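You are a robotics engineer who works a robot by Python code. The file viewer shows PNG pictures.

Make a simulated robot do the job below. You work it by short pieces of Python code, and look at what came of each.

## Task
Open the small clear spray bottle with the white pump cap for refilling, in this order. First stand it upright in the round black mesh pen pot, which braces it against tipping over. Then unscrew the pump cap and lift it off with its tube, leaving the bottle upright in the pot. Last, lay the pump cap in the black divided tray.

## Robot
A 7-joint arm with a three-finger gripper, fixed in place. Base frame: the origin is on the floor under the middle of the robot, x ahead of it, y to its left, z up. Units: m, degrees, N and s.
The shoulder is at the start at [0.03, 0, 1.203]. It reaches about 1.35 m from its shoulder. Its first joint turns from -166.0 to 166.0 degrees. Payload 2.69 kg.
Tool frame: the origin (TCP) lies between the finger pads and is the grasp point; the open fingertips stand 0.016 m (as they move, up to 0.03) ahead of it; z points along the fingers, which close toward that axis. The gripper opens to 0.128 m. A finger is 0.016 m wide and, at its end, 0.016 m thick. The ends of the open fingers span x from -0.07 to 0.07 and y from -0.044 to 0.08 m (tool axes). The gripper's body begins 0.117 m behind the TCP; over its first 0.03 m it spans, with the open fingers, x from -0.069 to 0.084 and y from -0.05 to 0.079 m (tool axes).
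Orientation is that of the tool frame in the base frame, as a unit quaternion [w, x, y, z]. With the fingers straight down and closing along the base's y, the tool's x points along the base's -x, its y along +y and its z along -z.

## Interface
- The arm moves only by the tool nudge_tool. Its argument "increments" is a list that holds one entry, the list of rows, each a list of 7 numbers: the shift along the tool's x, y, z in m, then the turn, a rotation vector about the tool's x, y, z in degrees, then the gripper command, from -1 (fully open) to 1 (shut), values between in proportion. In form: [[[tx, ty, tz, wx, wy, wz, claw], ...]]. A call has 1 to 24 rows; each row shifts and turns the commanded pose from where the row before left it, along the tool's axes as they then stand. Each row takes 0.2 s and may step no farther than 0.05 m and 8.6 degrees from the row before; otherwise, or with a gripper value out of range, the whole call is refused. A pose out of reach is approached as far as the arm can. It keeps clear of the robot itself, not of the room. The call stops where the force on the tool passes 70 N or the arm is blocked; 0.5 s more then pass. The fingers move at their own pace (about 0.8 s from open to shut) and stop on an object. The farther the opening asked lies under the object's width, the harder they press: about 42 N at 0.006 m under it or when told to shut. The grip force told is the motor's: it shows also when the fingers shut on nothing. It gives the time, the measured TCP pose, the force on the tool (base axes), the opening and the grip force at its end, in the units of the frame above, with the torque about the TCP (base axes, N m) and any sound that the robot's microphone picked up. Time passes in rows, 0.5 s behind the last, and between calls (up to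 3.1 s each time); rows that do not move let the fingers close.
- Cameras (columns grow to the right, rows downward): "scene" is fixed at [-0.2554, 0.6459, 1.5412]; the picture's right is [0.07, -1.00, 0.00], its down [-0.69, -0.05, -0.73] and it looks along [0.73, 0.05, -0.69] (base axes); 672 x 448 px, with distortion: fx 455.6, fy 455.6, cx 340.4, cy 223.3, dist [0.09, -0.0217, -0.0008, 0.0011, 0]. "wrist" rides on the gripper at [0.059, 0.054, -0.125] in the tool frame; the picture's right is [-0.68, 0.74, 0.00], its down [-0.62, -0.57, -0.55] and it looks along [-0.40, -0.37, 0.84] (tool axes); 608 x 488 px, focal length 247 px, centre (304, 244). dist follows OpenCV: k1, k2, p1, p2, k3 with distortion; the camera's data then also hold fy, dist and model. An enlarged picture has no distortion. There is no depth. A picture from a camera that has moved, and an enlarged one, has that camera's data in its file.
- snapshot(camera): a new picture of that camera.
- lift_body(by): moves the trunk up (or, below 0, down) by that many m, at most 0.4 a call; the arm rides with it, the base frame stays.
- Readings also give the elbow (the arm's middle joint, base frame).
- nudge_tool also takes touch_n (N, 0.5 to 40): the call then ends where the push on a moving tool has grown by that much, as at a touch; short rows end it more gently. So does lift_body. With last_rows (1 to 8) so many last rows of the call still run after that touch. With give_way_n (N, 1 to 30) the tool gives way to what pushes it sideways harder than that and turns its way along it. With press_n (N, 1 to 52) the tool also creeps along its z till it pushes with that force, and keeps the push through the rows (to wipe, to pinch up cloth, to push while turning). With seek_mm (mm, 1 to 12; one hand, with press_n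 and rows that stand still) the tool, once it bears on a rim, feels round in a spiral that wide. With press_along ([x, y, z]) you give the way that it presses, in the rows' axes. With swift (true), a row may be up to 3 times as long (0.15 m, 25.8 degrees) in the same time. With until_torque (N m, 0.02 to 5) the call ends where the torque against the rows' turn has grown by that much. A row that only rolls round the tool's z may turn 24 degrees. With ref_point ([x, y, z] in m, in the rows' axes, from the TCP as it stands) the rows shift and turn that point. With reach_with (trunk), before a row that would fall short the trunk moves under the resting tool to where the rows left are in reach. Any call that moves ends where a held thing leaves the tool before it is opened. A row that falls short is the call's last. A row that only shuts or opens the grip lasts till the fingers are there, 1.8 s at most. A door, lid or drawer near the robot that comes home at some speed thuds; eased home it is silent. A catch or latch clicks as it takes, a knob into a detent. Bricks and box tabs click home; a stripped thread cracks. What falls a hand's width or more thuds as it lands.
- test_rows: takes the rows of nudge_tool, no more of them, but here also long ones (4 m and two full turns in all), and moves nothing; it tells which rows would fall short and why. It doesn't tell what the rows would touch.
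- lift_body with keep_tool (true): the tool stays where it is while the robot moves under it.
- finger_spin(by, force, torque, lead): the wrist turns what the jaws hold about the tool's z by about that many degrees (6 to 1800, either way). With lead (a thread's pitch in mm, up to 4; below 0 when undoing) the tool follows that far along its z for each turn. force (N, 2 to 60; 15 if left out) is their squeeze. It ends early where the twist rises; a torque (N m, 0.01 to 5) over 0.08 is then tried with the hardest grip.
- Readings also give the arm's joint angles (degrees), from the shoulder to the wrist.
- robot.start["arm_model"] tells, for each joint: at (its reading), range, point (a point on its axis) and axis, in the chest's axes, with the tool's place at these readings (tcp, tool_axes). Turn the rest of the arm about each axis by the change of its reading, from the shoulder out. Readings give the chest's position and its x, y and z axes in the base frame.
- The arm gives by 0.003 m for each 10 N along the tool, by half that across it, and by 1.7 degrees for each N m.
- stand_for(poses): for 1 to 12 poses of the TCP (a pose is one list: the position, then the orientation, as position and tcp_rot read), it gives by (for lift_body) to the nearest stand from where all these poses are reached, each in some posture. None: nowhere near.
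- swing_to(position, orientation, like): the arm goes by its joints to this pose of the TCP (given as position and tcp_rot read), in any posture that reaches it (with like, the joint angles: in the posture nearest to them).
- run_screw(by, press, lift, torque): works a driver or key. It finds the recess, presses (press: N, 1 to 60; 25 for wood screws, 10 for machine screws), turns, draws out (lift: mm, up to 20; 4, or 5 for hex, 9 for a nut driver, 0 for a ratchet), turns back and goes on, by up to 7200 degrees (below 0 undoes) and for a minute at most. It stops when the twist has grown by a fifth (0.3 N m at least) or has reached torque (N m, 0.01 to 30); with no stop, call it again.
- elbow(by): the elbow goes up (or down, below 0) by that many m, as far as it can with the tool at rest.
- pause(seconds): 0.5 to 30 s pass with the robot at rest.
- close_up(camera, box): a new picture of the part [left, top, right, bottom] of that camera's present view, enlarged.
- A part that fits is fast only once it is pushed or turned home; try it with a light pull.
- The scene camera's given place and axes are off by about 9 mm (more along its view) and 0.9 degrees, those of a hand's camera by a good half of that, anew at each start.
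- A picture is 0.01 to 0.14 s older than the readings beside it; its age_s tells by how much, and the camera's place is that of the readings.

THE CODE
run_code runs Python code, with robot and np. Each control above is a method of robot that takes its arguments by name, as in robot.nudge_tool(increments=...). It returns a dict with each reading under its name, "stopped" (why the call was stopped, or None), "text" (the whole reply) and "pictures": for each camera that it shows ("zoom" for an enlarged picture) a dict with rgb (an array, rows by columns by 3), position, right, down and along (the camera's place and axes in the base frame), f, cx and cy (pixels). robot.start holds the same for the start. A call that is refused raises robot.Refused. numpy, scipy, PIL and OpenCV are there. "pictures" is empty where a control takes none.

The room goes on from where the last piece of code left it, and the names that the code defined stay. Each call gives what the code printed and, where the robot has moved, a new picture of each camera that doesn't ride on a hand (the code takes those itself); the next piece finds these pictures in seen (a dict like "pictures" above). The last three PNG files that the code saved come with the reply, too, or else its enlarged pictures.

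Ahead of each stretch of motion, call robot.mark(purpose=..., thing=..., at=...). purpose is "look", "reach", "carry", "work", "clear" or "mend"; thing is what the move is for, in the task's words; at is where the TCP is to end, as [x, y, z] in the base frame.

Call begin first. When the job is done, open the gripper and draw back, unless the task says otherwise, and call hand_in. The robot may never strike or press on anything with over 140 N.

Request:
begin()

```text
The code runs in /workdir/runs/start0.
time: 0.0
position: [0.4714, 0.5109, 1.0613]
tcp_rot: [0.0, -0.001, 1.0, 0.0]
force: [-0.4, 0.5, -0.5]
moment: [0.0, -0.02, -0.03]
width: 0.128
gripper_force: 0.0
joint angles: [-49.1, 11.6, 29.3, 91.5, 0.0, 47.6, 49.1]
elbow: [0.2067, 0.2019, 1.6512]
trunk travel left (down, up): [-0.15, 0.2]
chest position: [0.0002, 0.0002, 1.2031]
chest axes: [[1.0, 0.0003, -0.0001], [-0.0003, 1.0, -0.0001], [0.0001, 0.0001, 1.0]]
at 0 s; pictures: scene
```

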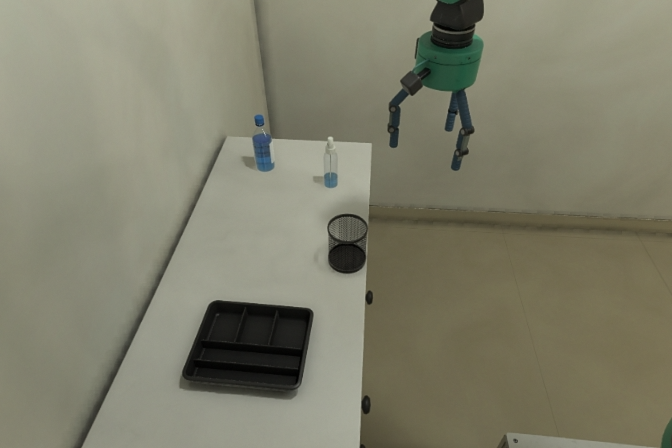

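```python
from PIL import Image
print({k:v for k,v in robot.start.items() if k not in('pictures',)})
def save(p,name):
    Image.fromarray(p['rgb']).save(name)
def info(p):
    return {k:(v if k!='rgb' else v.shape) for k,v in p.items()}
s0=robot.start['pictures']['scene']; print(info(s0))
z1=robot.close_up(camera='scene',box=[290,125,380,195])['pictures']['zoom']; save(z1,'z1.png'); print(info(z1))
z2=robot.close_up(camera='scene',box=[295,205,400,280])['pictures']['zoom']; save(z2,'z2.png'); print(info(z2))
w0=robot.snapshot(camera='wrist')['pictures']['wrist']; save(w0,'w0.png'); print(info(w0))
```

```text
{'stopped': None, 'text': 'time: 0.0\nposition: [0.4714, 0.5109, 1.0613]\ntcp_rot: [0.0, -0.001, 1.0, 0.0]\nforce: [-0.4, 0.5, -0.5]\nmoment: [0.0, -0.02, -0.03]\nwidth: 0.128\ngripper_force: 0.0\njoint angles: [-49.1, 11.6, 29.3, 91.5, 0.0, 47.6, 49.1]\nelbow: [0.2067, 0.2019, 1.6512]\ntrunk travel left (down, up): [-0.15, 0.2]\nchest position: [0.0002, 0.0002, 1.2031]\nchest axes: [[1.0, 0.0003, -0.0001], [-0.0003, 1.0, -0.0001], [0.0001, 0.0001, 1.0]]', 'time': 0.0, 'position': [0.4714, 0.5109, 1.0613], 'tcp_rot': [0.0, -0.001, 1.0, 0.0], 'force': [-0.4, 0.5, -0.5], 'moment': [0.0, -0.02, -0.03], 'width': 0.128, 'gripper_force': 0.0, 'joint angles': [-49.1, 11.6, 29.3, 91.5, 0.0, 47.6, 49.1], 'elbow': [0.2067, 0.2019, 1.6512], 'trunk travel left (down, up)': [-0.15, 0.2], 'chest position': [0.0002, 0.0002, 1.2031], 'chest axes': [[1.0, 0.0003, -0.0001], [-0.0003, 1.0, -0.0001], [0.0001, 0.0001, 1.0]], 'arm_model': {'at': [-49.14, 11.57, 29.29, 91.54, -0.01, 47.6, 49.12], 'range': [[-164.0, 164.0], [-84.0, 118.0], [-26.0, 95.0], [2.0, 147.0], [-164.0, 164.0], [-115.0, 115.0], [-172.0, 172.0]], 'point': [[0.0299, -0.0001, -0.1777], [0.0299, -0.0001, 0.0003], [0.0661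, 0.0416, 0.2703], [0.2063, 0.2037, 0.4493], [0.3048, 0.3176, 0.3728], [0.472, 0.5109, 0.1395], [0.472, 0.5109, 0.0695]], 'axis': [[0.0001, 0.0001, -1.0], [-0.7563, 0.6542, 0.0], [-0.7563, 0.6542, 0.0], [-0.7563, 0.6542, 0.0], [0.4832, 0.5586, -0.6741], [-0.7563, 0.6542, 0.0], [0.0001, 0.0001, -1.0]], 'slides': [False, False, False, False, False, False, False], 'tcp': [0.472, 0.5109, -0.1405], 'tool_axes': [[-1.0, -0.0004, -0.0001], [-0.0004, 1.0, 0.0001], [0.0001, 0.0001, -1.0]]}}
{'position': array([-0.2554,  0.6459,  1.5412]), 'right': array([ 0.0693, -0.9976,  0.    ]), 'down': array([-0.6851, -0.0476, -0.7269]), 'along': array([ 0.7252,  0.0504, -0.6867]), 'f': 455.6, 'cx': 340.4, 'cy': 223.3, 'fy': 455.6, 'dist': array([ 0.09  , -0.0217, -0.0008,  0.0011,  0.    ]), 'model': 'radial', 'age_s': 0.046, 'rgb': (448, 672, 3)}
{'position': array([-0.2554,  0.6459,  1.5412]), 'right': array([ 0.0693, -0.9976,  0.    ]), 'down': array([-0.6851, -0.0476, -0.7269]), 'along': array([ 0.7252,  0.0504, -0.6867]), 'f': 2933.9, 'cx': 370.9, 'cy': 629.7, 'age_s': 0.046, 'rgb': (448, 672, 3)}
{'position': array([-0.2554,  0.6459,  1.5412]), 'right': array([ 0.0693, -0.9976,  0.    ]), 'down': array([-0.6851, -0.0476, -0.7269]), 'along': array([ 0.7252,  0.0504, -0.6867]), 'f': 2722.8, 'cx': 293.7, 'cy': 109.4, 'age_s': 0.046, 'rgb': (448, 672, 3)}
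{'position': array([0.4125, 0.5656, 1.1873]), 'right': array([0.6771, 0.7359, 0.0013]), 'down': array([ 0.614 , -0.566 ,  0.5503]), 'along': array([ 0.4056, -0.3718, -0.835 ]), 'f': 247.1, 'cx': 304.0, 'cy': 244.0, 'age_s': 0.026, 'rgb': (488, 608, 3)}
at 0 s; pictures: z1.png, z2.png, w0.png
```

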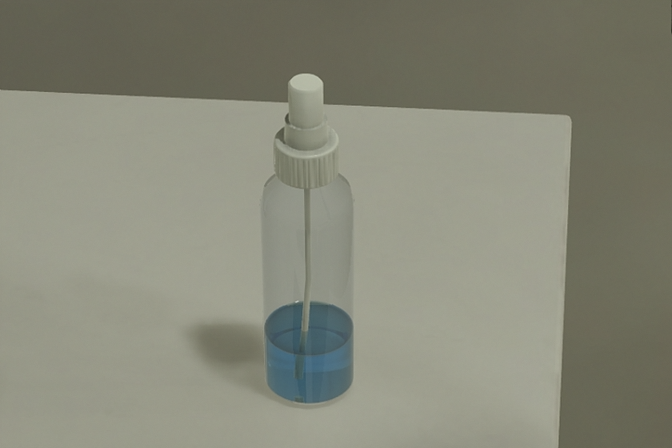

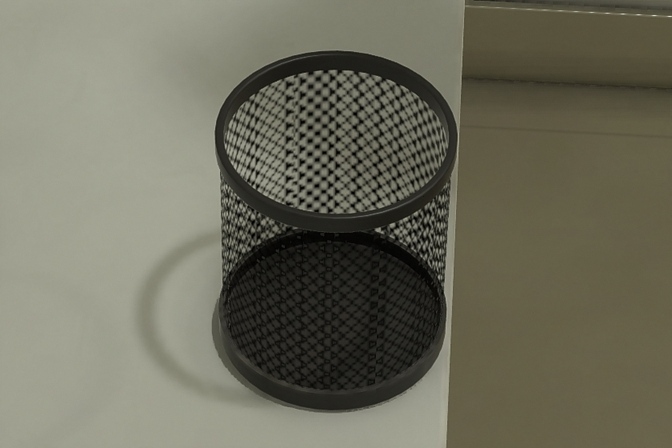

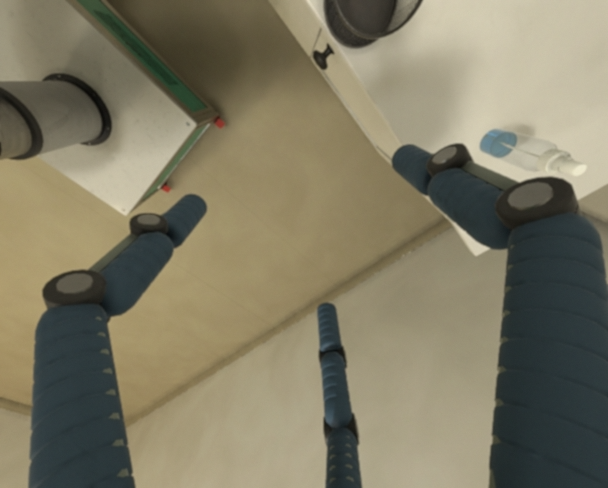

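```python
wz1=robot.close_up(camera='wrist',box=[470,105,600,205])['pictures']['zoom']; save(wz1,'wz1.png'); print(info(wz1))
wz2=robot.close_up(camera='wrist',box=[300,0,440,100])['pictures']['zoom']; save(wz2,'wz2.png'); print(info(wz2))
z3=robot.close_up(camera='scene',box=[170,290,330,400])['pictures']['zoom']; save(z3,'z3.png'); print(info(z3))
```

```text
{'position': array([0.4125, 0.5656, 1.1873]), 'right': array([0.6771, 0.7359, 0.0013]), 'down': array([ 0.614 , -0.566 ,  0.5503]), 'along': array([ 0.4056, -0.3718, -0.835 ]), 'f': 1155.6, 'cx': -776.4, 'cy': 660.2, 'age_s': 0.026, 'rgb': (488, 608, 3)}
{'position': array([0.4125, 0.5656, 1.1873]), 'right': array([0.6771, 0.7359, 0.0013]), 'down': array([ 0.614 , -0.566 ,  0.5503]), 'along': array([ 0.4056, -0.3718, -0.835 ]), 'f': 1073.1, 'cx': 17.4, 'cy': 1059.7, 'age_s': 0.026, 'rgb': (488, 608, 3)}
{'position': array([-0.2554,  0.6459,  1.5412]), 'right': array([ 0.0693, -0.9976,  0.    ]), 'down': array([-0.6851, -0.0476, -0.7269]), 'along': array([ 0.7252,  0.0504, -0.6867]), 'f': 1878.2, 'cx': 704.1, 'cy': -271.9, 'age_s': 0.046, 'rgb': (448, 672, 3)}
at 0 s; pictures: wz1.png, wz2.png, z3.png
```

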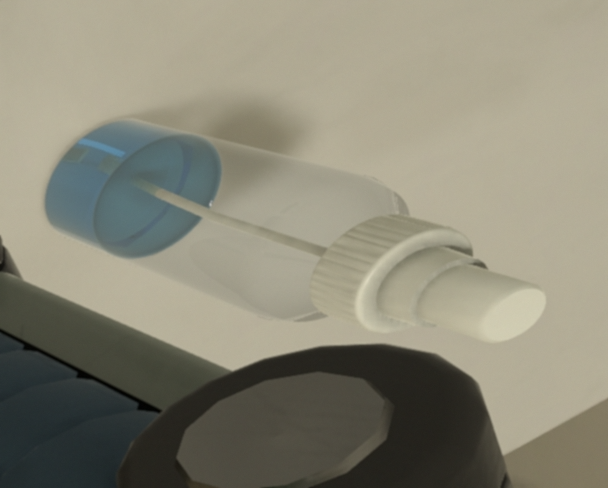

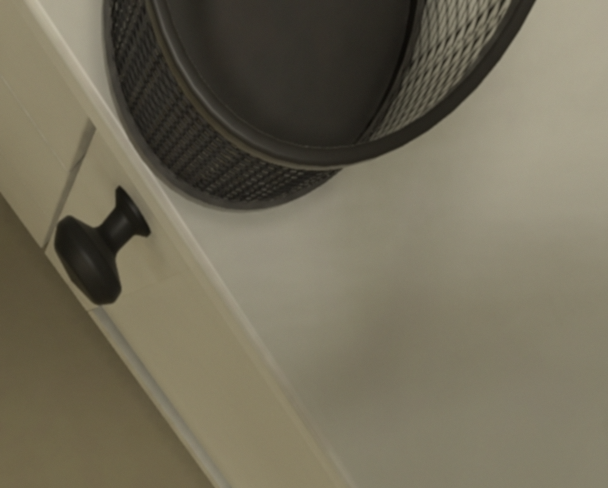

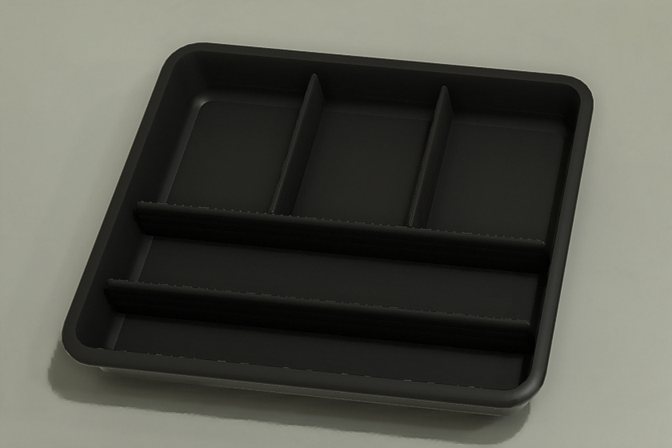

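```python
import cv2
def ray(p,u,v):
    if 'dist' in p:
        K=np.array([[p['f'],0,p['cx']],[0,p['fy'],p['cy']],[0,0,1]])
        x,y=cv2.undistortPoints(np.array([[[u,v]]],float),K,np.array(p['dist']))[0,0]
    else:
        x,y=(u-p['cx'])/p['f'],(v-p['cy'])/p['f']
    d=np.array(p['along'])+x*np.array(p['right'])+y*np.array(p['down'])
    return np.array(p['position']),d/np.linalg.norm(d)
def tri(*rs):
    A=np.zeros((3,3));b=np.zeros(3)
    for o,d in rs:
        M=np.eye(3)-np.outer(d,d);A+=M;b+=M@o
    x=np.linalg.solve(A,b)
    return x,[np.linalg.norm(np.cross(x-o,d)) for o,d in rs]
def onz(p,u,v,z):
    o,d=ray(p,u,v);return o+d*(z-o[2])/d[2]
def proj(p,X):
    X=np.atleast_2d(X)-np.array(p['position'])
    a=X@np.array(p['along']);x=X@np.array(p['right'])/a;y=X@np.array(p['down'])/a
    if 'dist' in p:
        k1,k2,p1,p2,k3=p['dist'];r2=x*x+y*y;k=1+k1*r2+k2*r2**2
        x,y=x*k+2*p1*x*y+p2*(r2+2*x*x),y*k+p1*(r2+2*y*y)+2*p2*x*y
    return np.stack([p['cx']+p['f']*x,p['cy']+p['f']*y],1)
np.set_printoptions(precision=4,suppress=True)
print('top',tri(ray(z1,306,82),ray(wz1,513,314)))
print('liquid',tri(ray(z1,309,328),ray(wz1,158,196)))
print('base',tri(ray(z1,310,380),ray(wz1,100,180)))
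print('corner',tri(ray(z1,571,116),ray(w0,475,254)))
print('knob',tri(ray(s0,370,297),ray(w0,320,59)))
a=robot.close_up(camera='scene',box=[315,132,347,156])['pictures']['zoom']; save(a,'a.png');za=a
b=robot.close_up(camera='scene',box=[340,270,400,320])['pictures']['zoom']; save(b,'b.png');zb=b
c=robot.close_up(camera='wrist',box=[430,200,530,280])['pictures']['zoom']; save(c,'c.png');wc=c
```

```text
top (array([0.6695, 0.7304, 0.9344]), [np.float64(0.008200146618528633), np.float64(0.00820014661852864)])
liquid (array([0.6589, 0.7274, 0.8292]), [np.float64(0.008976789098834896), np.float64(0.008976789098834639)])
base (array([0.6583, 0.7268, 0.8038]), [np.float64(0.009236539628493887), np.float64(0.009236539628493901)])
corner (array([0.8218, 0.6257, 0.8253]), [np.float64(0.01012432375309986), np.float64(0.010124323753099603)])
knob (array([0.4094, 0.6144, 0.6759]), [np.float64(0.008023863446371678), np.float64(0.008023863446372008)])
at 0 s; pictures: a.png, b.png, c.png
```

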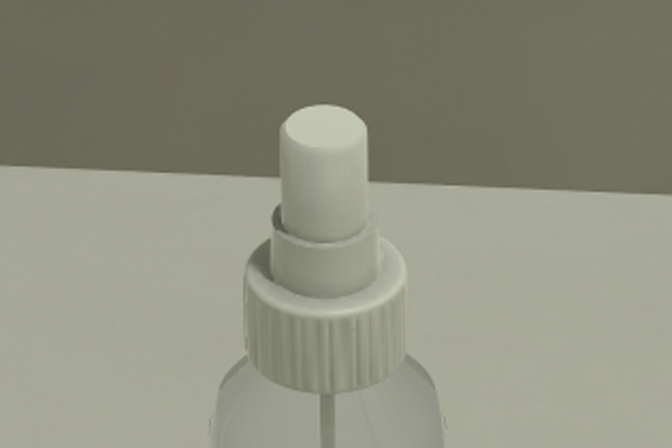

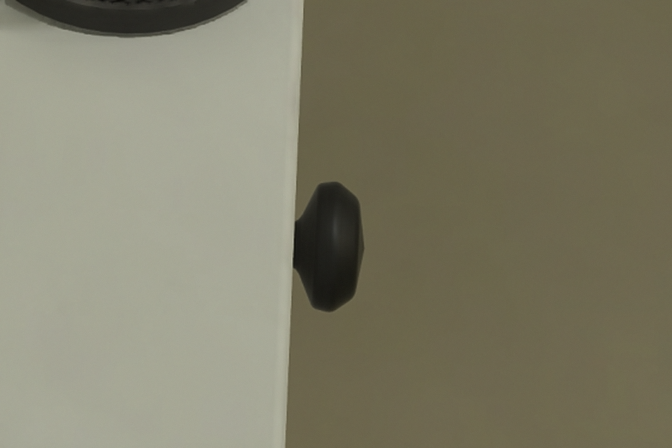

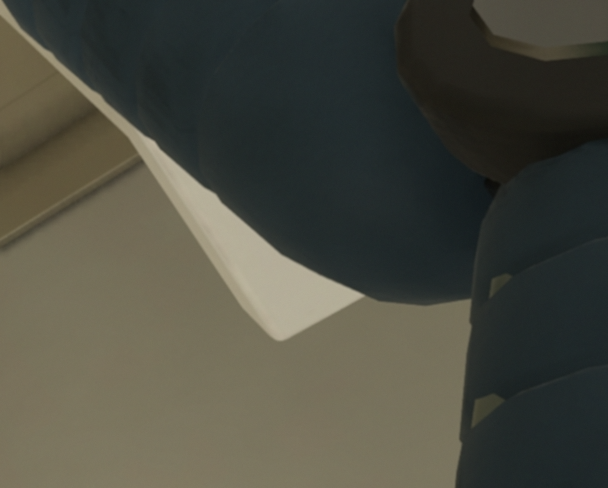

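```python
g0=robot.close_up(camera='scene',box=[345,10,540,185])['pictures']['zoom']; save(g0,'a.png');print(info(g0))
g1=robot.close_up(camera='scene',box=[370,90,495,175])['pictures']['zoom']; save(g1,'b.png');print(info(g1))
g2=robot.close_up(camera='wrist',box=[120,110,490,400])['pictures']['zoom']; save(g2,'c.png');print(info(g2))
```

```text
{'position': array([-0.2554,  0.6459,  1.5412]), 'right': array([ 0.0693, -0.9976,  0.    ]), 'down': array([-0.6851, -0.0476, -0.7269]), 'along': array([ 0.7252,  0.0504, -0.6867]), 'f': 1189.0, 'cx': 74.3, 'cy': 546.1, 'age_s': 0.046, 'rgb': (448, 672, 3)}
{'position': array([-0.2554,  0.6459,  1.5412]), 'right': array([ 0.0693, -0.9976,  0.    ]), 'down': array([-0.6851, -0.0476, -0.7269]), 'along': array([ 0.7252,  0.0504, -0.6867]), 'f': 2416.0, 'cx': -146.8, 'cy': 700.7, 'age_s': 0.046, 'rgb': (448, 672, 3)}
{'position': array([0.4125, 0.5656, 1.1873]), 'right': array([0.6771, 0.7359, 0.0013]), 'down': array([ 0.614 , -0.566 ,  0.5503]), 'along': array([ 0.4056, -0.3718, -0.835 ]), 'f': 406.0, 'cx': 302.4, 'cy': 225.9, 'age_s': 0.026, 'rgb': (488, 608, 3)}
at 0 s; pictures: a.png, b.png, c.png
```

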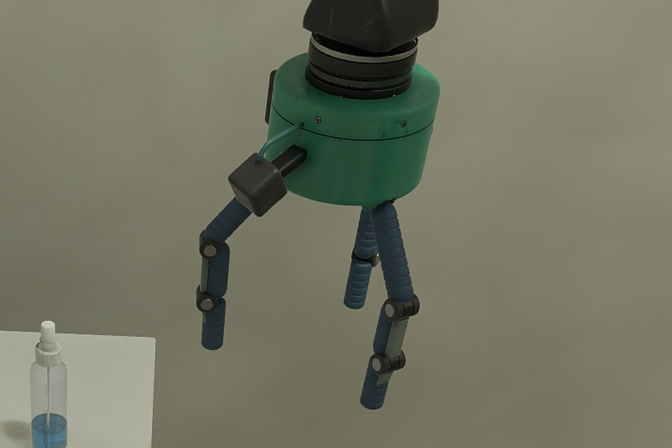

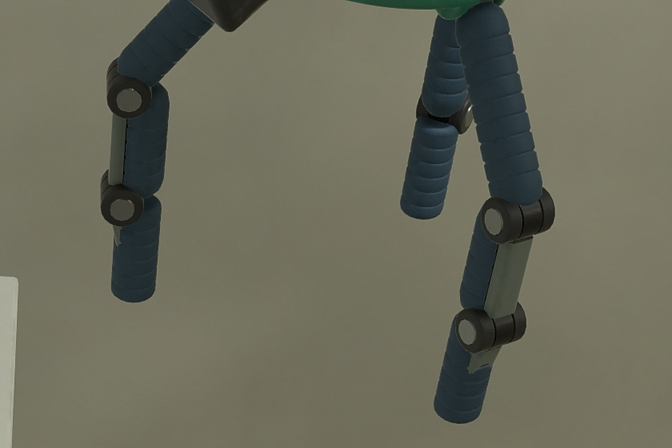

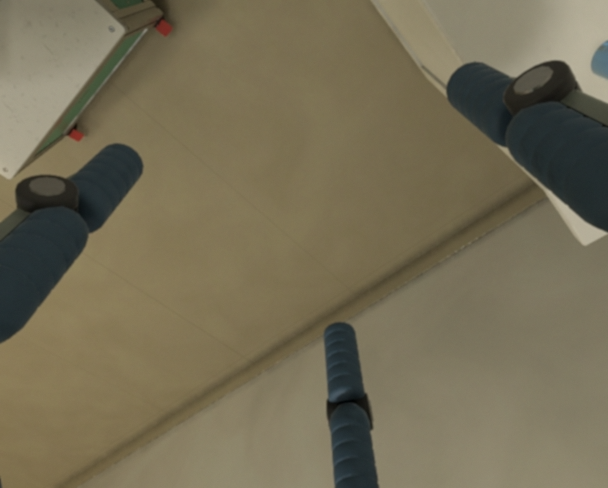

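```python
from scipy.spatial.transform import Rotation as Rot
def RT(r):
    q=r['tcp_rot'];return Rot.from_quat([q[1],q[2],q[3],q[0]]).as_matrix(),np.array(r['position'])
R0,P0=RT(robot.start)
tips_t=np.array([[0,0.072,0.016],[0.0624,-0.036,0.016],[-0.0624,-0.036,0.016]])
tips=P0+tips_t@R0.T
print(proj(g1,tips)); print(proj(g2,tips))
def circ(c,r,n=60):
    t=np.linspace(0,2*np.pi,n);return np.array(c)+np.stack([r*np.cos(t),r*np.sin(t),0*t],1)
def draw(p,curves,name,cam=None,sc=1):
    im=np.ascontiguousarray(p['rgb']).copy()
    if sc!=1: im=cv2.resize(im,None,fx=sc,fy=sc,interpolation=cv2.INTER_CUBIC)
    for cv_ in curves:
        uv=proj(cam or p,cv_)*sc
        cv2.polylines(im,[np.round((uv-0.5)*16).astype(np.int32)],False,(255,0,0),1,cv2.LINE_AA,4)
    Image.fromarray(im).save(name)
draw(g1,[circ(t,0.008) for t in tips],'a.png');draw(g2,[circ(t,0.008) for t in tips],'b.png')
```

```text
[[169.6371 325.1234]
 [496.7322 443.5548]
 [454.758  240.8335]]
[[458.6558  71.0533]
 [115.8893 148.3287]
 [333.3165 321.9121]]
at 0 s; pictures: a.png, b.png
```

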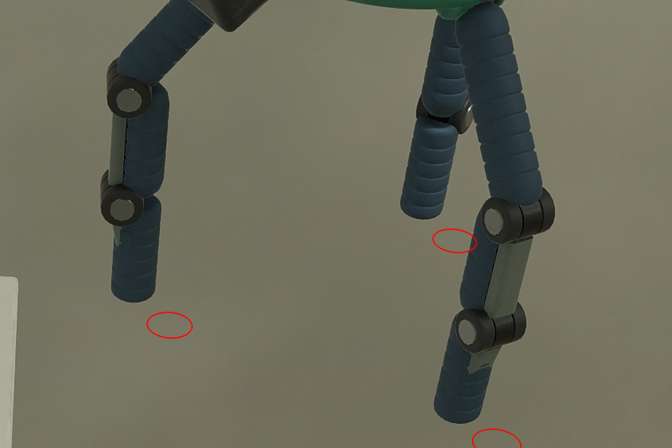

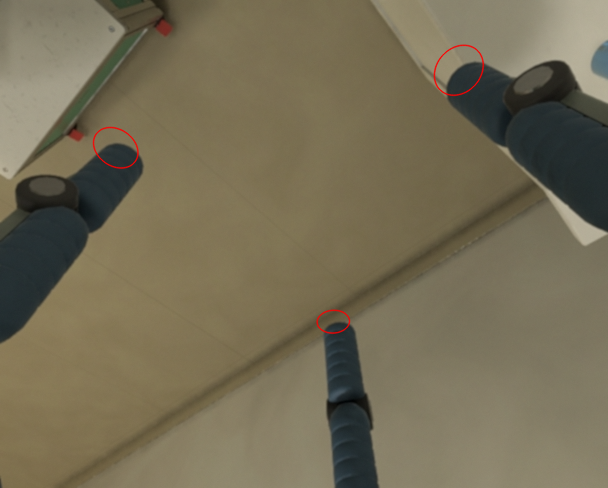

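```python
l1=robot.close_up(camera='scene',box=[490,408,550,448])['pictures']['zoom']; save(l1,'a.png')
l2=robot.close_up(camera='wrist',box=[165,90,245,154])['pictures']['zoom']; save(l2,'b.png')
l3=robot.close_up(camera='scene',box=[205,100,385,220])['pictures']['zoom']; save(l3,'c.png')
```

```text
at 0 s; pictures: a.png, b.png, c.png
```

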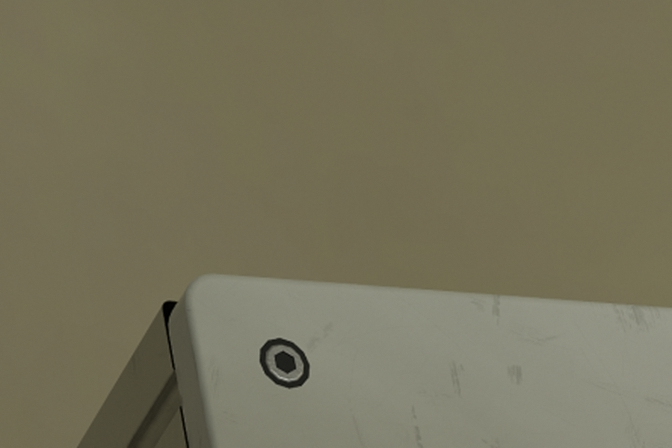

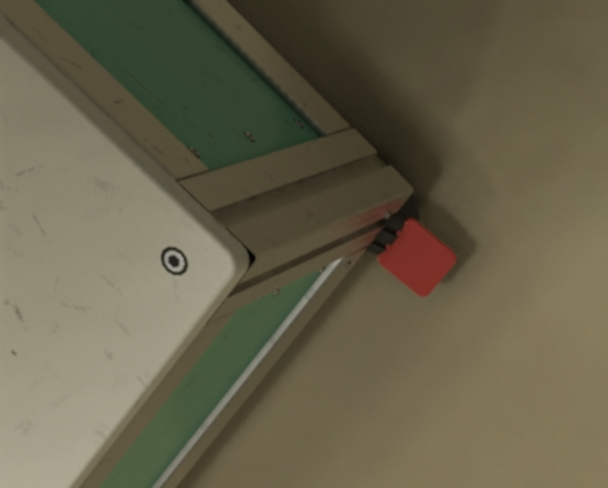

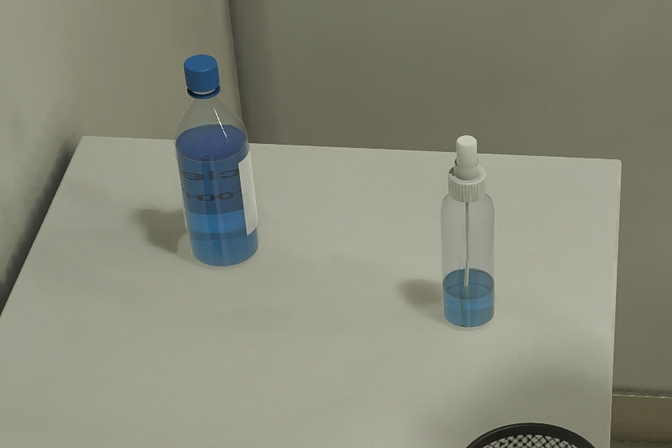

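```python
from scipy.optimize import least_squares
def is_scene(p): return np.linalg.norm(np.array(p['position'])-s0['position'])<1e-3
def corr(p,c):
    M=np.stack([p['right'],p['down'],p['along']],1)
    M2=M@Rot.from_rotvec(c[:3]).as_matrix()
    q=dict(p);q['right'],q['down'],q['along']=M2.T;q['position']=np.array(p['position'])+M@c[3:6];return q
# variables
V=dict(cs=np.zeros(6),cw=np.zeros(6),b=np.array([0.66,0.73]),ztop=np.array([0.93]),zliq=np.array([0.83]),zt=np.array([0.80]),
       corner=np.array([0.82,0.62]),knob=np.array([0.41,0.61,0.68]),bolt=np.array([0.2,0.2,0.4]),tip=np.array([0.072,0.015]),rb=np.array([0.017]),
       pot=np.array([0.42,0.67]),rpb=np.array([0.04]))
def C(p,v=None):
    v=v or V;return corr(p,v['cs'] if is_scene(p) else v['cw'])
def tipf(i,R,P,key='tip'):
    a=np.radians([90,-30,210][i])
    return lambda v:P+R@np.array([v[key][0]*np.cos(a),v[key][0]*np.sin(a),v[key][1]])
top=lambda v:np.r_[v['b'],v['ztop']]; liq=lambda v:np.r_[v['b'],v['zliq']]
OBS=[(g1,133.5,290,tipf(0,R0,P0),2),(g1,457.5,409,tipf(1,R0,P0),2),(g1,421.5,208,tipf(2,R0,P0),2),
 (g2,472,87,tipf(0,R0,P0),2),(g2,120,164,tipf(1,R0,P0),2),(g2,339,333,tipf(2,R0,P0),2),
 (za,324,127,top,3),(wz1,513,314,top,2),(z1,309,328,liq,2),(wz1,158,196,liq,2),
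 (z1,571,115,lambda v:np.r_[v['corner'],v['zt']],2),(wc,280,341,lambda v:np.r_[v['corner'],v['zt']],2),
 (zb,335,247,lambda v:v['knob'],5),(wz2,88,260,lambda v:v['knob'],2),
 (l1,285,362,lambda v:v['bolt'],3),(l2,174.5,261,lambda v:v['bolt'],1.5)]
bb=lambda v:(np.r_[v['b'],v['zt']+0.002],v['rb'][0]); lq=lambda v:(liq(v),v['rb'][0]-0.0005)
pb=lambda v:(np.r_[v['pot'],v['zt']+0.001],v['rpb'][0])
COB=[(z1,310,406,bb,3),(z1,266,378,bb,2),(z1,353,378,bb,2),(wz1,43,205,bb,3),(z1,265,327,lq,1.5),(z1,353,329,lq,1.5),(wz1,94,222,lq,2),(wz1,221,168,lq,2),
 (z2,332,410,pb,2),(z2,219,322,pb,2),(z2,446,328,pb,2),(wz2,240,209,pb,2),(wz2,103,50,pb,2),(wz2,150,172,pb,2),(wz2,320,186,pb,2)]
PRI=[lambda v:v['cs']/np.r_[[np.radians(0.6)]*3,0.005,0.005,0.009],lambda v:v['cw']/np.r_[[np.radians(0.35)]*3,0.003,0.003,0.005],lambda v:(v['tip']-[0.072,0.015])/[0.0005,0.001]]
def cdist(uv,pt):
    a=uv[:-1];d=uv[1:]-a;t=np.clip(((pt-a)*d).sum(1)/(d*d).sum(1),0,1);e=pt-(a+t[:,None]*d);n=np.linalg.norm(e,axis=1);i=n.argmin()
    return n[i]*np.sign(d[i,0]*e[i,1]-d[i,1]*e[i,0])
def solve(verbose=True):
    global V
    keys=list(V);sz=[len(V[k]) for k in keys];x0=np.concatenate([V[k] for k in keys])
    def un(x):return dict(zip(keys,np.split(x,np.cumsum(sz)[:-1])))
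    def res(x):
        v=un(x);r=[];cache={}
        def cc(p):
            if id(p) not in cache: cache[id(p)]=C(p,v)
            return cache[id(p)]
        for p,u,w,f,s in OBS:r+=list((proj(cc(p),f(v))[0]-[u,w])/s)
        for p,u,w,f,s in COB:r.append(cdist(proj(cc(p),circ(*f(v),n=120)),np.array([u,w]))/s)
        for f in PRI:r+=list(np.atleast_1d(f(v)))
        return np.array(r)
    s=least_squares(res,x0,x_scale=0.001,loss='soft_l1',f_scale=2);V=un(s.x);sd=un(np.sqrt(np.diag(np.linalg.pinv(s.jac.T@s.jac))))
    if verbose:
        for k in keys:print(k,V[k],'+-',sd[k])
        print(np.round(s.fun,1))
solve()
```

```text
cs [-0.0109  0.0052 -0.0048  0.0091  0.0026 -0.001 ] +- [0.0033 0.0036 0.0032 0.0035 0.003  0.0059]
cw [-0.0061  0.0009  0.0032 -0.003  -0.0059  0.0006] +- [0.0033 0.0037 0.0036 0.0008 0.0009 0.0015]
b [0.6506 0.7186] +- [0.0026 0.0018]
ztop [0.9379] +- [0.0022]
zliq [0.8247] +- [0.003]
zt [0.7983] +- [0.003]
corner [0.8451 0.6188] +- [0.0046 0.0018]
knob [0.4072 0.6067 0.6564] +- [0.0019 0.0015 0.0046]
bolt [0.2466 0.2167 0.3169] +- [0.0032 0.0037 0.0079]
tip [0.0721 0.0147] +- [0.0004 0.001 ]
rb [0.0177] +- [0.0003]
pot [0.3981 0.6625] +- [0.0014 0.0013]
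rpb [0.041] +- [0.0005]
[-0.  -0.2  0.5  0.2 -0.4 -0.5 -1.3 -0.7  0.5 -0.2  0.3  0.3  0.8  0.6
  0.6 -0.2 -0.  -0.3 -0.5  0.2 -0.7 -0.1 -0.4  0.2 -0.7 -0.1 -0.4  0.2
  0.1 -0.   0.1 -0.1  0.6 -0.5 -0.3  0.3  0.1  0.3  0.  -0.1 -0.4  0.1
  0.1 -1.6 -0.1  1.1  0.6 -1.   0.5 -0.5  1.8  0.5 -0.1 -1.   0.1  0.5
 -1.  -2.   0.1  0.2 -0.3]
at 0 s; pictures: none, as the robot has not moved
```

```python
def fitcirc(obs,c,z0,r0,free_c=False):
    def res(x):
        cc=np.r_[x[2:4] if free_c else c,x[0]]
        return [cdist(proj(C(p),circ(cc,x[1],120)),np.array([u,v])) for p,u,v in obs]
    s=least_squares(res,[z0,r0]+(list(c) if free_c else []),x_scale=0.001);return s.x,np.round(s.fun,1)
print('collar bottom',fitcirc([(za,327,393),(za,247,345),(za,406,345),(wz1,311,285)],V['b'],0.89,0.012))
print('collar top',fitcirc([(za,326,319),(za,245,272),(za,407,272),(wz1,356,305),(wz1,473,250)],V['b'],0.91,0.012))
print('stem top',fitcirc([(za,324,247),(za,271,220),(za,378,220)],V['b'],0.92,0.008))
print('head top',fitcirc([(za,324,104),(za,280,130),(za,368,130)],V['b'],0.937,0.007))
print('pot rim outer',fitcirc([(z2,215,137),(z2,459,143),(z2,337,50)],V['pot'],0.89,0.04))
print('pot rim inner',fitcirc([(z2,224,137),(z2,449,143),(z2,337,213),(wz2,320,146),(wz2,510,10),(wz2,165,10)],V['pot'],0.89,0.04))
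for z in (0.825,0.83,0.835):
    print(z)
    for n,(u,v) in dict(FL=(175,40),FR=(597,78),NR=(543,407),NL=(55,362),d1L=(137,202),d1R=(546,241),d2L=(107,280),d2R=(531,321),nearInL=(80,348),nearInR=(525,390)).items():print(' ',n,onz(C(z3),u,v,z))
for n,(u,v) in dict(fl=(203,98),d1bL=(153,236),d1bR=(538,274),d2bL=(124,313),d2bR=(525,355)).items():print(n,onz(C(z3),u,v,0.801))
im=np.clip((z3['rgb']/255.)**0.5*400,0,255).astype(np.uint8);Image.fromarray(im).resize((1344,896)).save('a.png')
```

```text
collar bottom (array([0.885, 0.018]), array([-36.8,  27.7,  25.1, -28.2]))
collar top (array([0.9128, 0.012 ]), array([ 0.5,  2.2, -1.4, -1.1, -0.4]))
stem top (array([0.9227, 0.008 ]), array([ 0.4,  2.5, -2.8]))
head top (array([0.9379, 0.0064]), array([-0.1,  2.4, -2.4]))
pot rim outer (array([0.8959, 0.0412]), array([ 0.3, -0.3,  0. ]))
pot rim inner (array([0.8951, 0.038 ]), array([ 0.9, -0.6, -2.9, -0.2, -2.5,  3.6]))
0.825
  FL [0.254  0.9142 0.825 ]
  FR [0.2473 0.7157 0.825 ]
  NR [0.0883 0.7197 0.825 ]
  NL [0.093  0.9193 0.825 ]
  d1L [0.168  0.9073 0.825 ]
  d1R [0.1621 0.7282 0.825 ]
  d2L [0.1305 0.9092 0.825 ]
  d2R [0.1249 0.7295 0.825 ]
  nearInL [0.0997 0.9111 0.825 ]
  nearInR [0.0949 0.7279 0.825 ]
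0.83
  FL [0.2504 0.9123 0.83  ]
  FR [0.2438 0.7151 0.83  ]
  NR [0.0859 0.7192 0.83  ]
  NL [0.0905 0.9173 0.83  ]
  d1L [0.1651 0.9054 0.83  ]
  d1R [0.1592 0.7275 0.83  ]
  d2L [0.1278 0.9073 0.83  ]
  d2R [0.1222 0.7289 0.83  ]
  nearInL [0.0972 0.9091 0.83  ]
  nearInR [0.0924 0.7272 0.83  ]
0.835
  FL [0.2469 0.9104 0.835 ]
  FR [0.2402 0.7146 0.835 ]
  NR [0.0835 0.7186 0.835 ]
  NL [0.0881 0.9153 0.835 ]
  d1L [0.1621 0.9035 0.835 ]
  d1R [0.1563 0.7269 0.835 ]
  d2L [0.1251 0.9054 0.835 ]
  d2R [0.1195 0.7282 0.835 ]
  nearInL [0.0947 0.9072 0.835 ]
  nearInR [0.09   0.7266 0.835 ]
fl [0.2393 0.9014 0.801 ]
d1bL [0.166  0.9045 0.801 ]
d1bR [0.16   0.7326 0.801 ]
d2bL [0.1288 0.9065 0.801 ]
d2bR [0.1221 0.7331 0.801 ]
at 0 s; pictures: a.png
```

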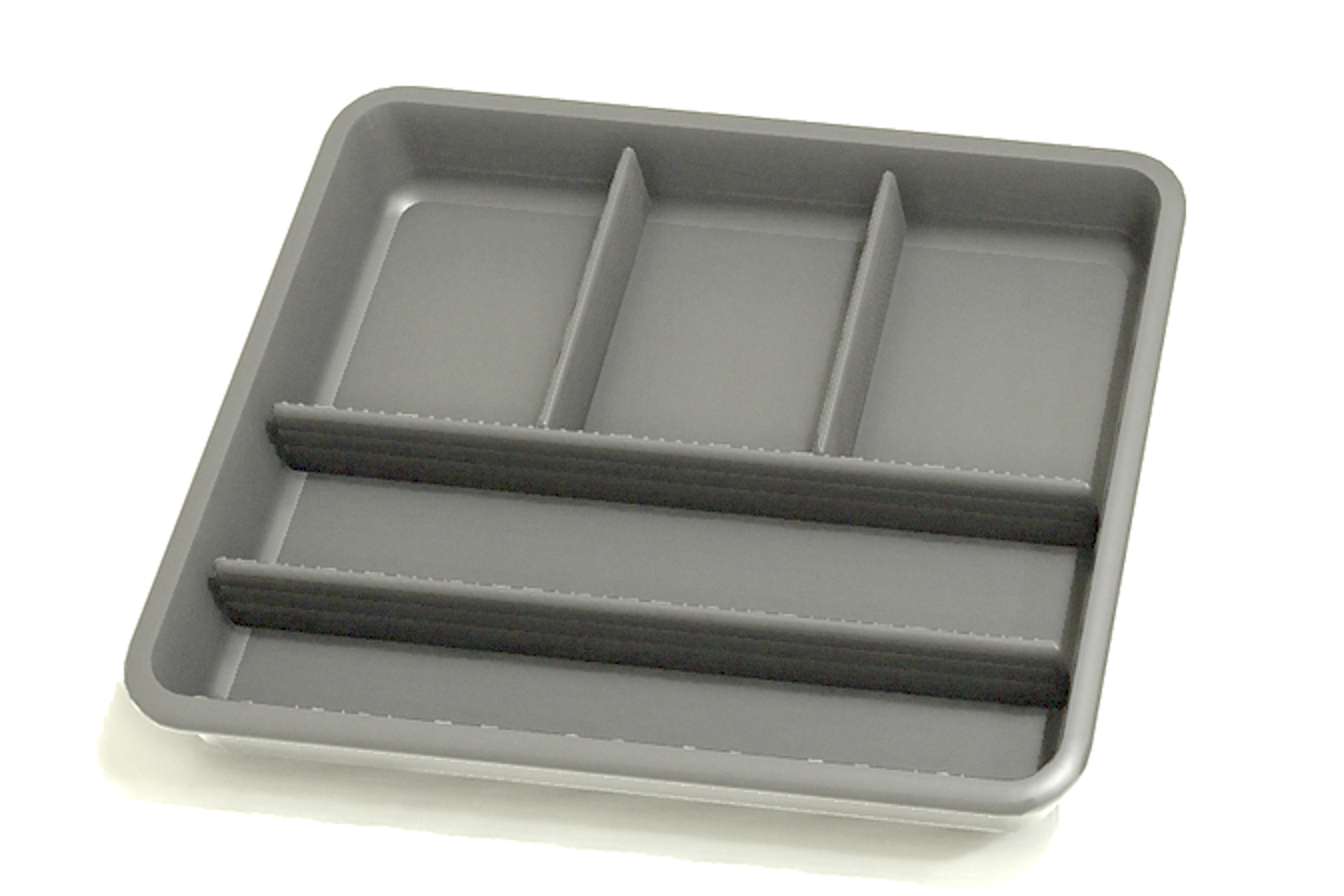

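```python
print('collar bottom',fitcirc([(za,327,393),(za,247,345),(za,406,345),(wz1,311,285)],V['b'],0.899,0.012))
from scipy.spatial.transform import Slerp
from scipy.interpolate import CubicSpline, PchipInterpolator
RD=np.diag([-1.,1,-1])
def Rz(a):return Rot.from_euler('z',a,degrees=True).as_matrix()
def claw(w):return float(np.clip(1-w/0.064,-1,1))
def rows_from(R,P,poses,claws):
    rows=[]
    for (R2,P2),c in zip(poses,claws):
        rows.append([*map(float,R.T@(P2-P)),*map(float,Rot.from_matrix(R.T@R2).as_rotvec(degrees=True)),float(c)]);R,P=R2,P2
    return rows
def ease(n):
    t=np.arange(1,n+1)/n;return 0.5*t+0.5*(3*t*t-2*t**3)
def line(r,P2,R2,n,c0,c1):
    R,P=RT(r);s=ease(n);rv=Rot.from_matrix(R.T@R2).as_rotvec()
    return rows_from(R,P,[(R@Rot.from_rotvec(rv*k).as_matrix(),P+(np.array(P2)-P)*k) for k in s],c0+(c1-c0)*s)
def mx(rows):
    a=np.array(rows);return np.linalg.norm(a[:,:3],axis=1).max(),np.linalg.norm(a[:,3:6],axis=1).max()
T=np.r_[V['b'],0.985]
rows=line(robot.start,T,RD@Rz(55),9,-1,claw(0.05));print(mx(rows))
print(robot.test_rows(increments=[rows])['text'])
robot.mark(purpose='reach',thing='spray bottle',at=[float(T[0]),float(T[1]),0.929])
r=robot.nudge_tool(increments=[rows]);print(r['text']);r1=r
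w1=robot.snapshot(camera='wrist')['pictures']['wrist'];save(w1,'a.png')
uv=proj(C(w1),np.r_[V['b'],0.92])[0];print(uv)
w1z=robot.close_up(camera='wrist',box=[int(uv[0]-100),int(uv[1]-70),int(uv[0]+100),int(uv[1]+90)])['pictures']['zoom'];save(w1z,'b.png')
s1z=robot.close_up(camera='scene',box=[290,100,380,160])['pictures']['zoom'];save(s1z,'c.png')
```

```text
collar bottom (array([0.8995, 0.0119]), array([ 0.2,  2. , -2. , -0.2]))
(np.float64(0.0394527205569736), np.float64(7.635903626342566))
every row is in reach
time: 2.4
position: [0.6501, 0.7188, 0.9871]
tcp_rot: [0.0, 0.46, 0.888, 0.0]
force: [-0.5, 0.2, 0.3]
moment: [-0.01, 0.01, 0.0]
width: 0.0501
gripper_force: 0.1
joint angles: [-49.1, 48.8, 16.5, 51.9, 0.1, 62.7, 104.0]
elbow: [0.3412, 0.3598, 1.461]
joints allow a turn about the tool's z of: [60.0, -270.0]
trunk travel left (down, up): [-0.15, 0.2]
chest position: [0.0001, 0.0001, 1.2032]
chest axes: [[1.0, 0.0003, 0.0], [-0.0003, 1.0, 0.0], [0.0, 0.0, 1.0]]
[306.6672 204.7289]
at 2 s; pictures: scene, a.png, b.png, c.png
```

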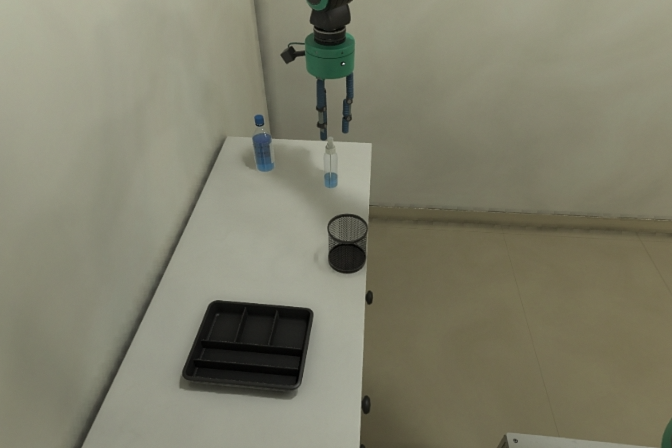

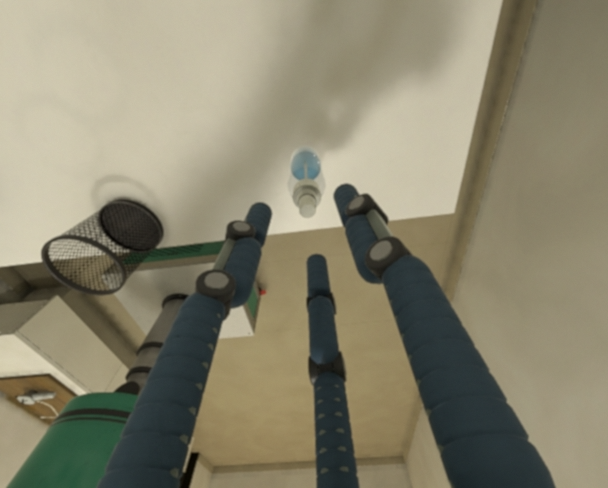

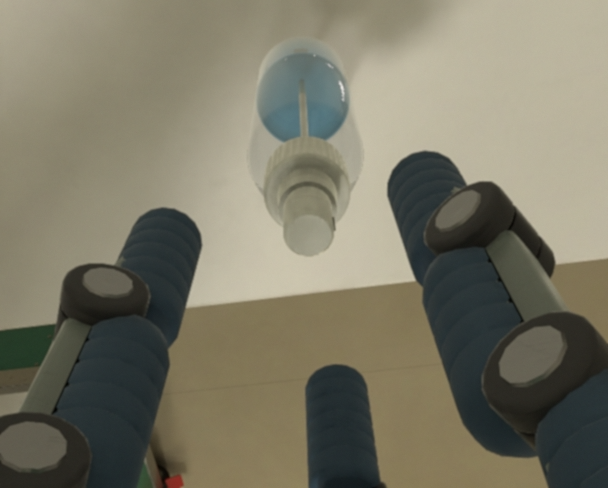

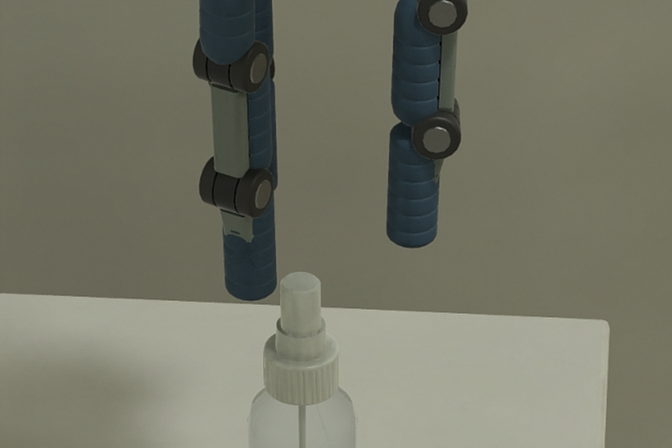

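```python
R1,P1=RT(r1)
V['tip2']=np.array([0.033,0.028])
OBS+=[(w1z,308.5,235,top,1.5),(w1z,303,98,liq,2),(w1z,425,187,tipf(0,R1,P1,'tip2'),3),(w1z,166,241,tipf(1,R1,P1,'tip2'),3),(w1z,337,389,tipf(2,R1,P1,'tip2'),3),
      (s1z,251,286,tipf(1,R1,P1,'tip2'),3),(s1z,412,235,tipf(2,R1,P1,'tip2'),3),(w1,454.5,213.5,lambda v:np.r_[v['corner'],v['zt']],1)]
solve()
w1p=robot.close_up(camera='wrist',box=[30,185,180,305])['pictures']['zoom']
zt=V['zt'][0]
draw(w1p,[circ(np.r_[V['pot'],zt+0.001],0.041),circ(np.r_[V['pot'],0.8955],0.041)],'a.png',C(w1p),2)
cs_=[circ(np.r_[V['b'],z],rr) for z,rr in((V['ztop'][0],0.0064),(0.9128,0.012),(0.8995,0.012),(zt,0.0175))]+[circ(tipf(i,R1,P1,'tip2')(V),0.008) for i in range(3)]
draw(w1z,cs_,'b.png',C(w1z),2);draw(s1z,cs_,'c.png',C(s1z),2)
```

```text
cs [-0.01    0.0012 -0.0089  0.0124  0.0048 -0.0057] +- [0.0029 0.0029 0.0025 0.0032 0.0027 0.0034]
cw [-0.0081  0.0062 -0.0004 -0.0041 -0.0061  0.0004] +- [0.0024 0.003  0.0018 0.0007 0.0008 0.0013]
b [0.6513 0.7208] +- [0.0004 0.0005]
ztop [0.9368] +- [0.0014]
zliq [0.823] +- [0.0017]
zt [0.796] +- [0.0018]
corner [0.8494 0.6215] +- [0.0013 0.0009]
knob [0.4077 0.6065 0.6532] +- [0.0013 0.0011 0.0033]
bolt [0.2494 0.2128 0.3098] +- [0.0028 0.003  0.0052]
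tip [0.0722 0.0146] +- [0.0004 0.001 ]
rb [0.0178] +- [0.0003]
pot [0.3978 0.6627] +- [0.0008 0.0008]
rpb [0.0413] +- [0.0004]
tip2 [0.0335 0.0316] +- [0.0004 0.0014]
[ 0.2 -0.6 -0.2  0.1 -0.  -0.2 -0.4 -0.4  0.7 -0.8  0.2  0.1  0.6  0.6
  0.7 -0.5 -0.2 -0.1 -0.6 -0.4 -0.8 -0.6 -0.3  0.2 -0.6 -0.1 -0.3  0.2
  0.1 -0.   0.  -0.1  0.5  0.   0.5  1.9 -1.2  0.  -0.4 -0.3 -1.1  0.4
  0.4  0.2  0.6 -0.3 -0.5  0.3  0.2 -0.6 -0.2  0.1 -0.   0.4  0.1  0.
 -0.7  0.2 -0.1 -1.6  0.1  1.2  0.5 -1.   0.1 -0.9  2.5  1.  -0.6 -1.3
  1.  -0.1 -1.4 -2.   0.1  0.5 -0.4]
at 2 s; pictures: a.png, b.png, c.png
```

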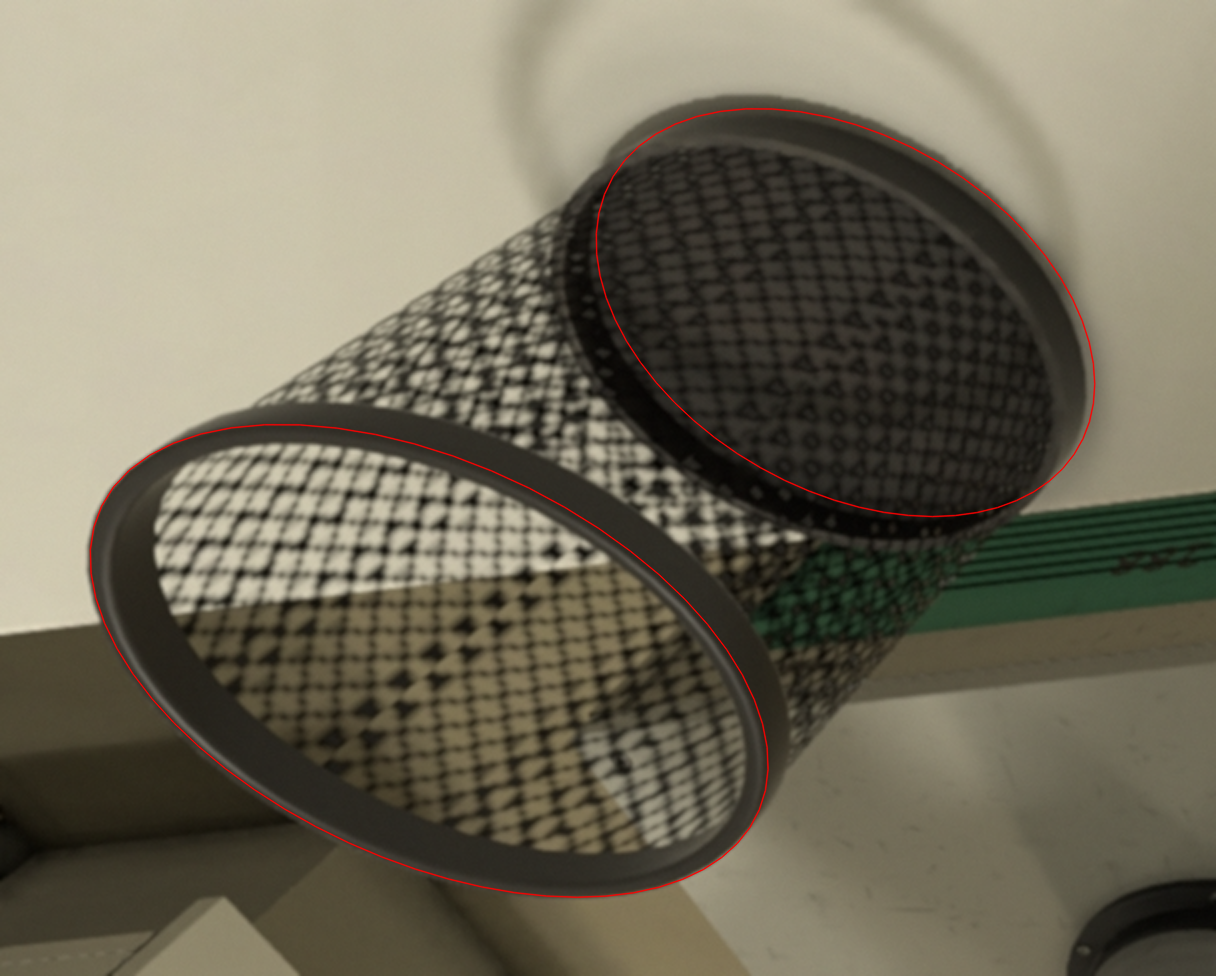

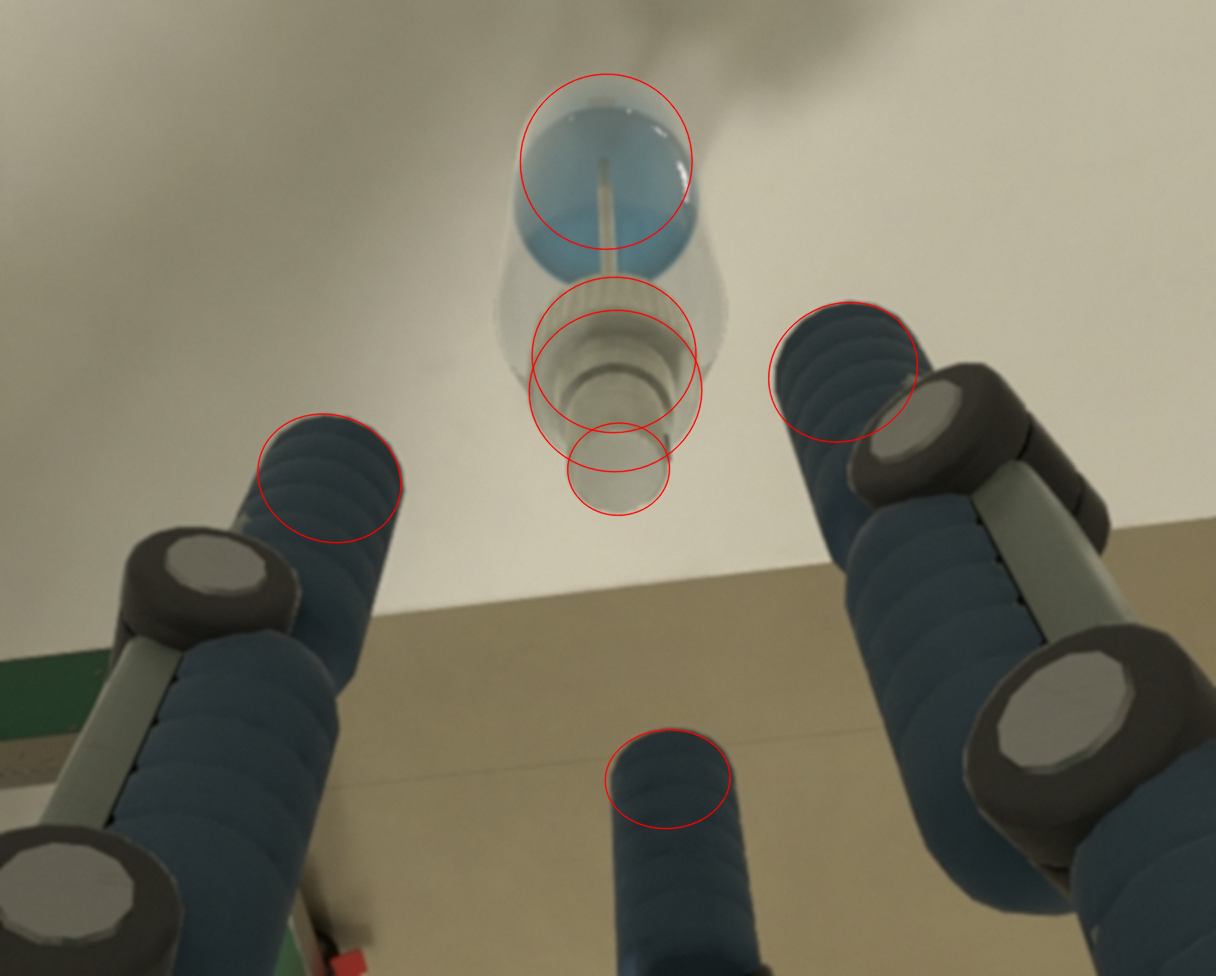

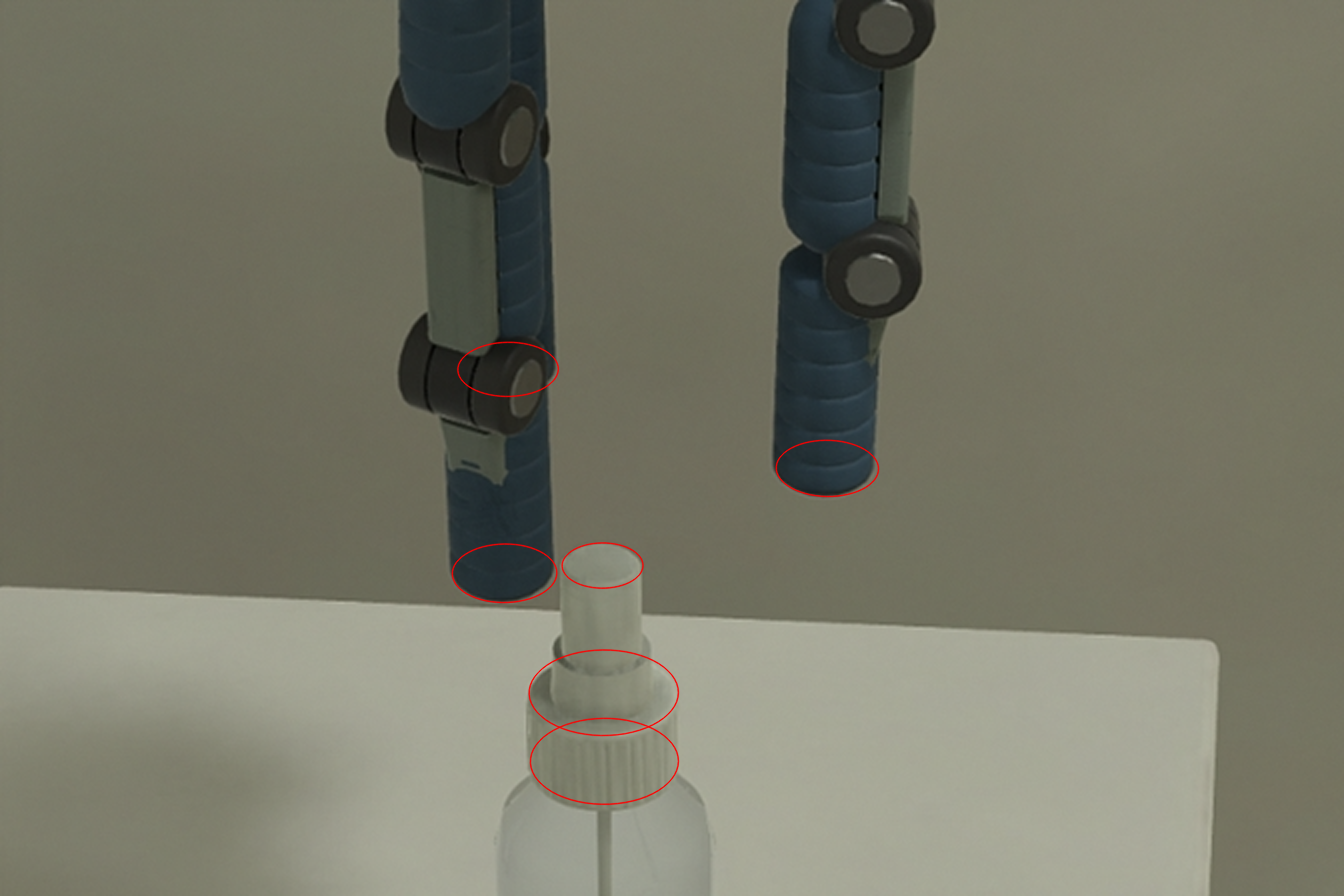

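```python
T=np.array([0.6513,0.7207,P1[2]-0.0565])
rows=line(r1,T,R1,5,claw(0.05),claw(0.038))
r=robot.nudge_tool(increments=[rows]);print(r['text']);r2=r
w2z=robot.close_up(camera='wrist',box=[220,150,400,294])['pictures']['zoom'];save(w2z,'b.png')
s2z=robot.close_up(camera='scene',box=[300,125,360,165])['pictures']['zoom'];save(s2z,'c.png')
```

```text
time: 4.4
position: [0.6521, 0.7201, 0.9296]
tcp_rot: [0.003, 0.461, 0.887, -0.001]
force: [0.2, -0.2, 0.7]
moment: [0.02, 0.0, 0.01]
width: 0.0371
gripper_force: 0.0
joint angles: [-49.2, 51.9, 17.6, 50.9, -0.3, 59.6, 104.3]
elbow: [0.3529, 0.3754, 1.4277]
joints allow a turn about the tool's z of: [60.0, -270.0]
trunk travel left (down, up): [-0.15, 0.2]
chest position: [0.0002, 0.0002, 1.2031]
chest axes: [[1.0, 0.0003, -0.0001], [-0.0003, 1.0, -0.0002], [0.0001, 0.0002, 1.0]]
at 4 s; pictures: scene, b.png, c.png
```

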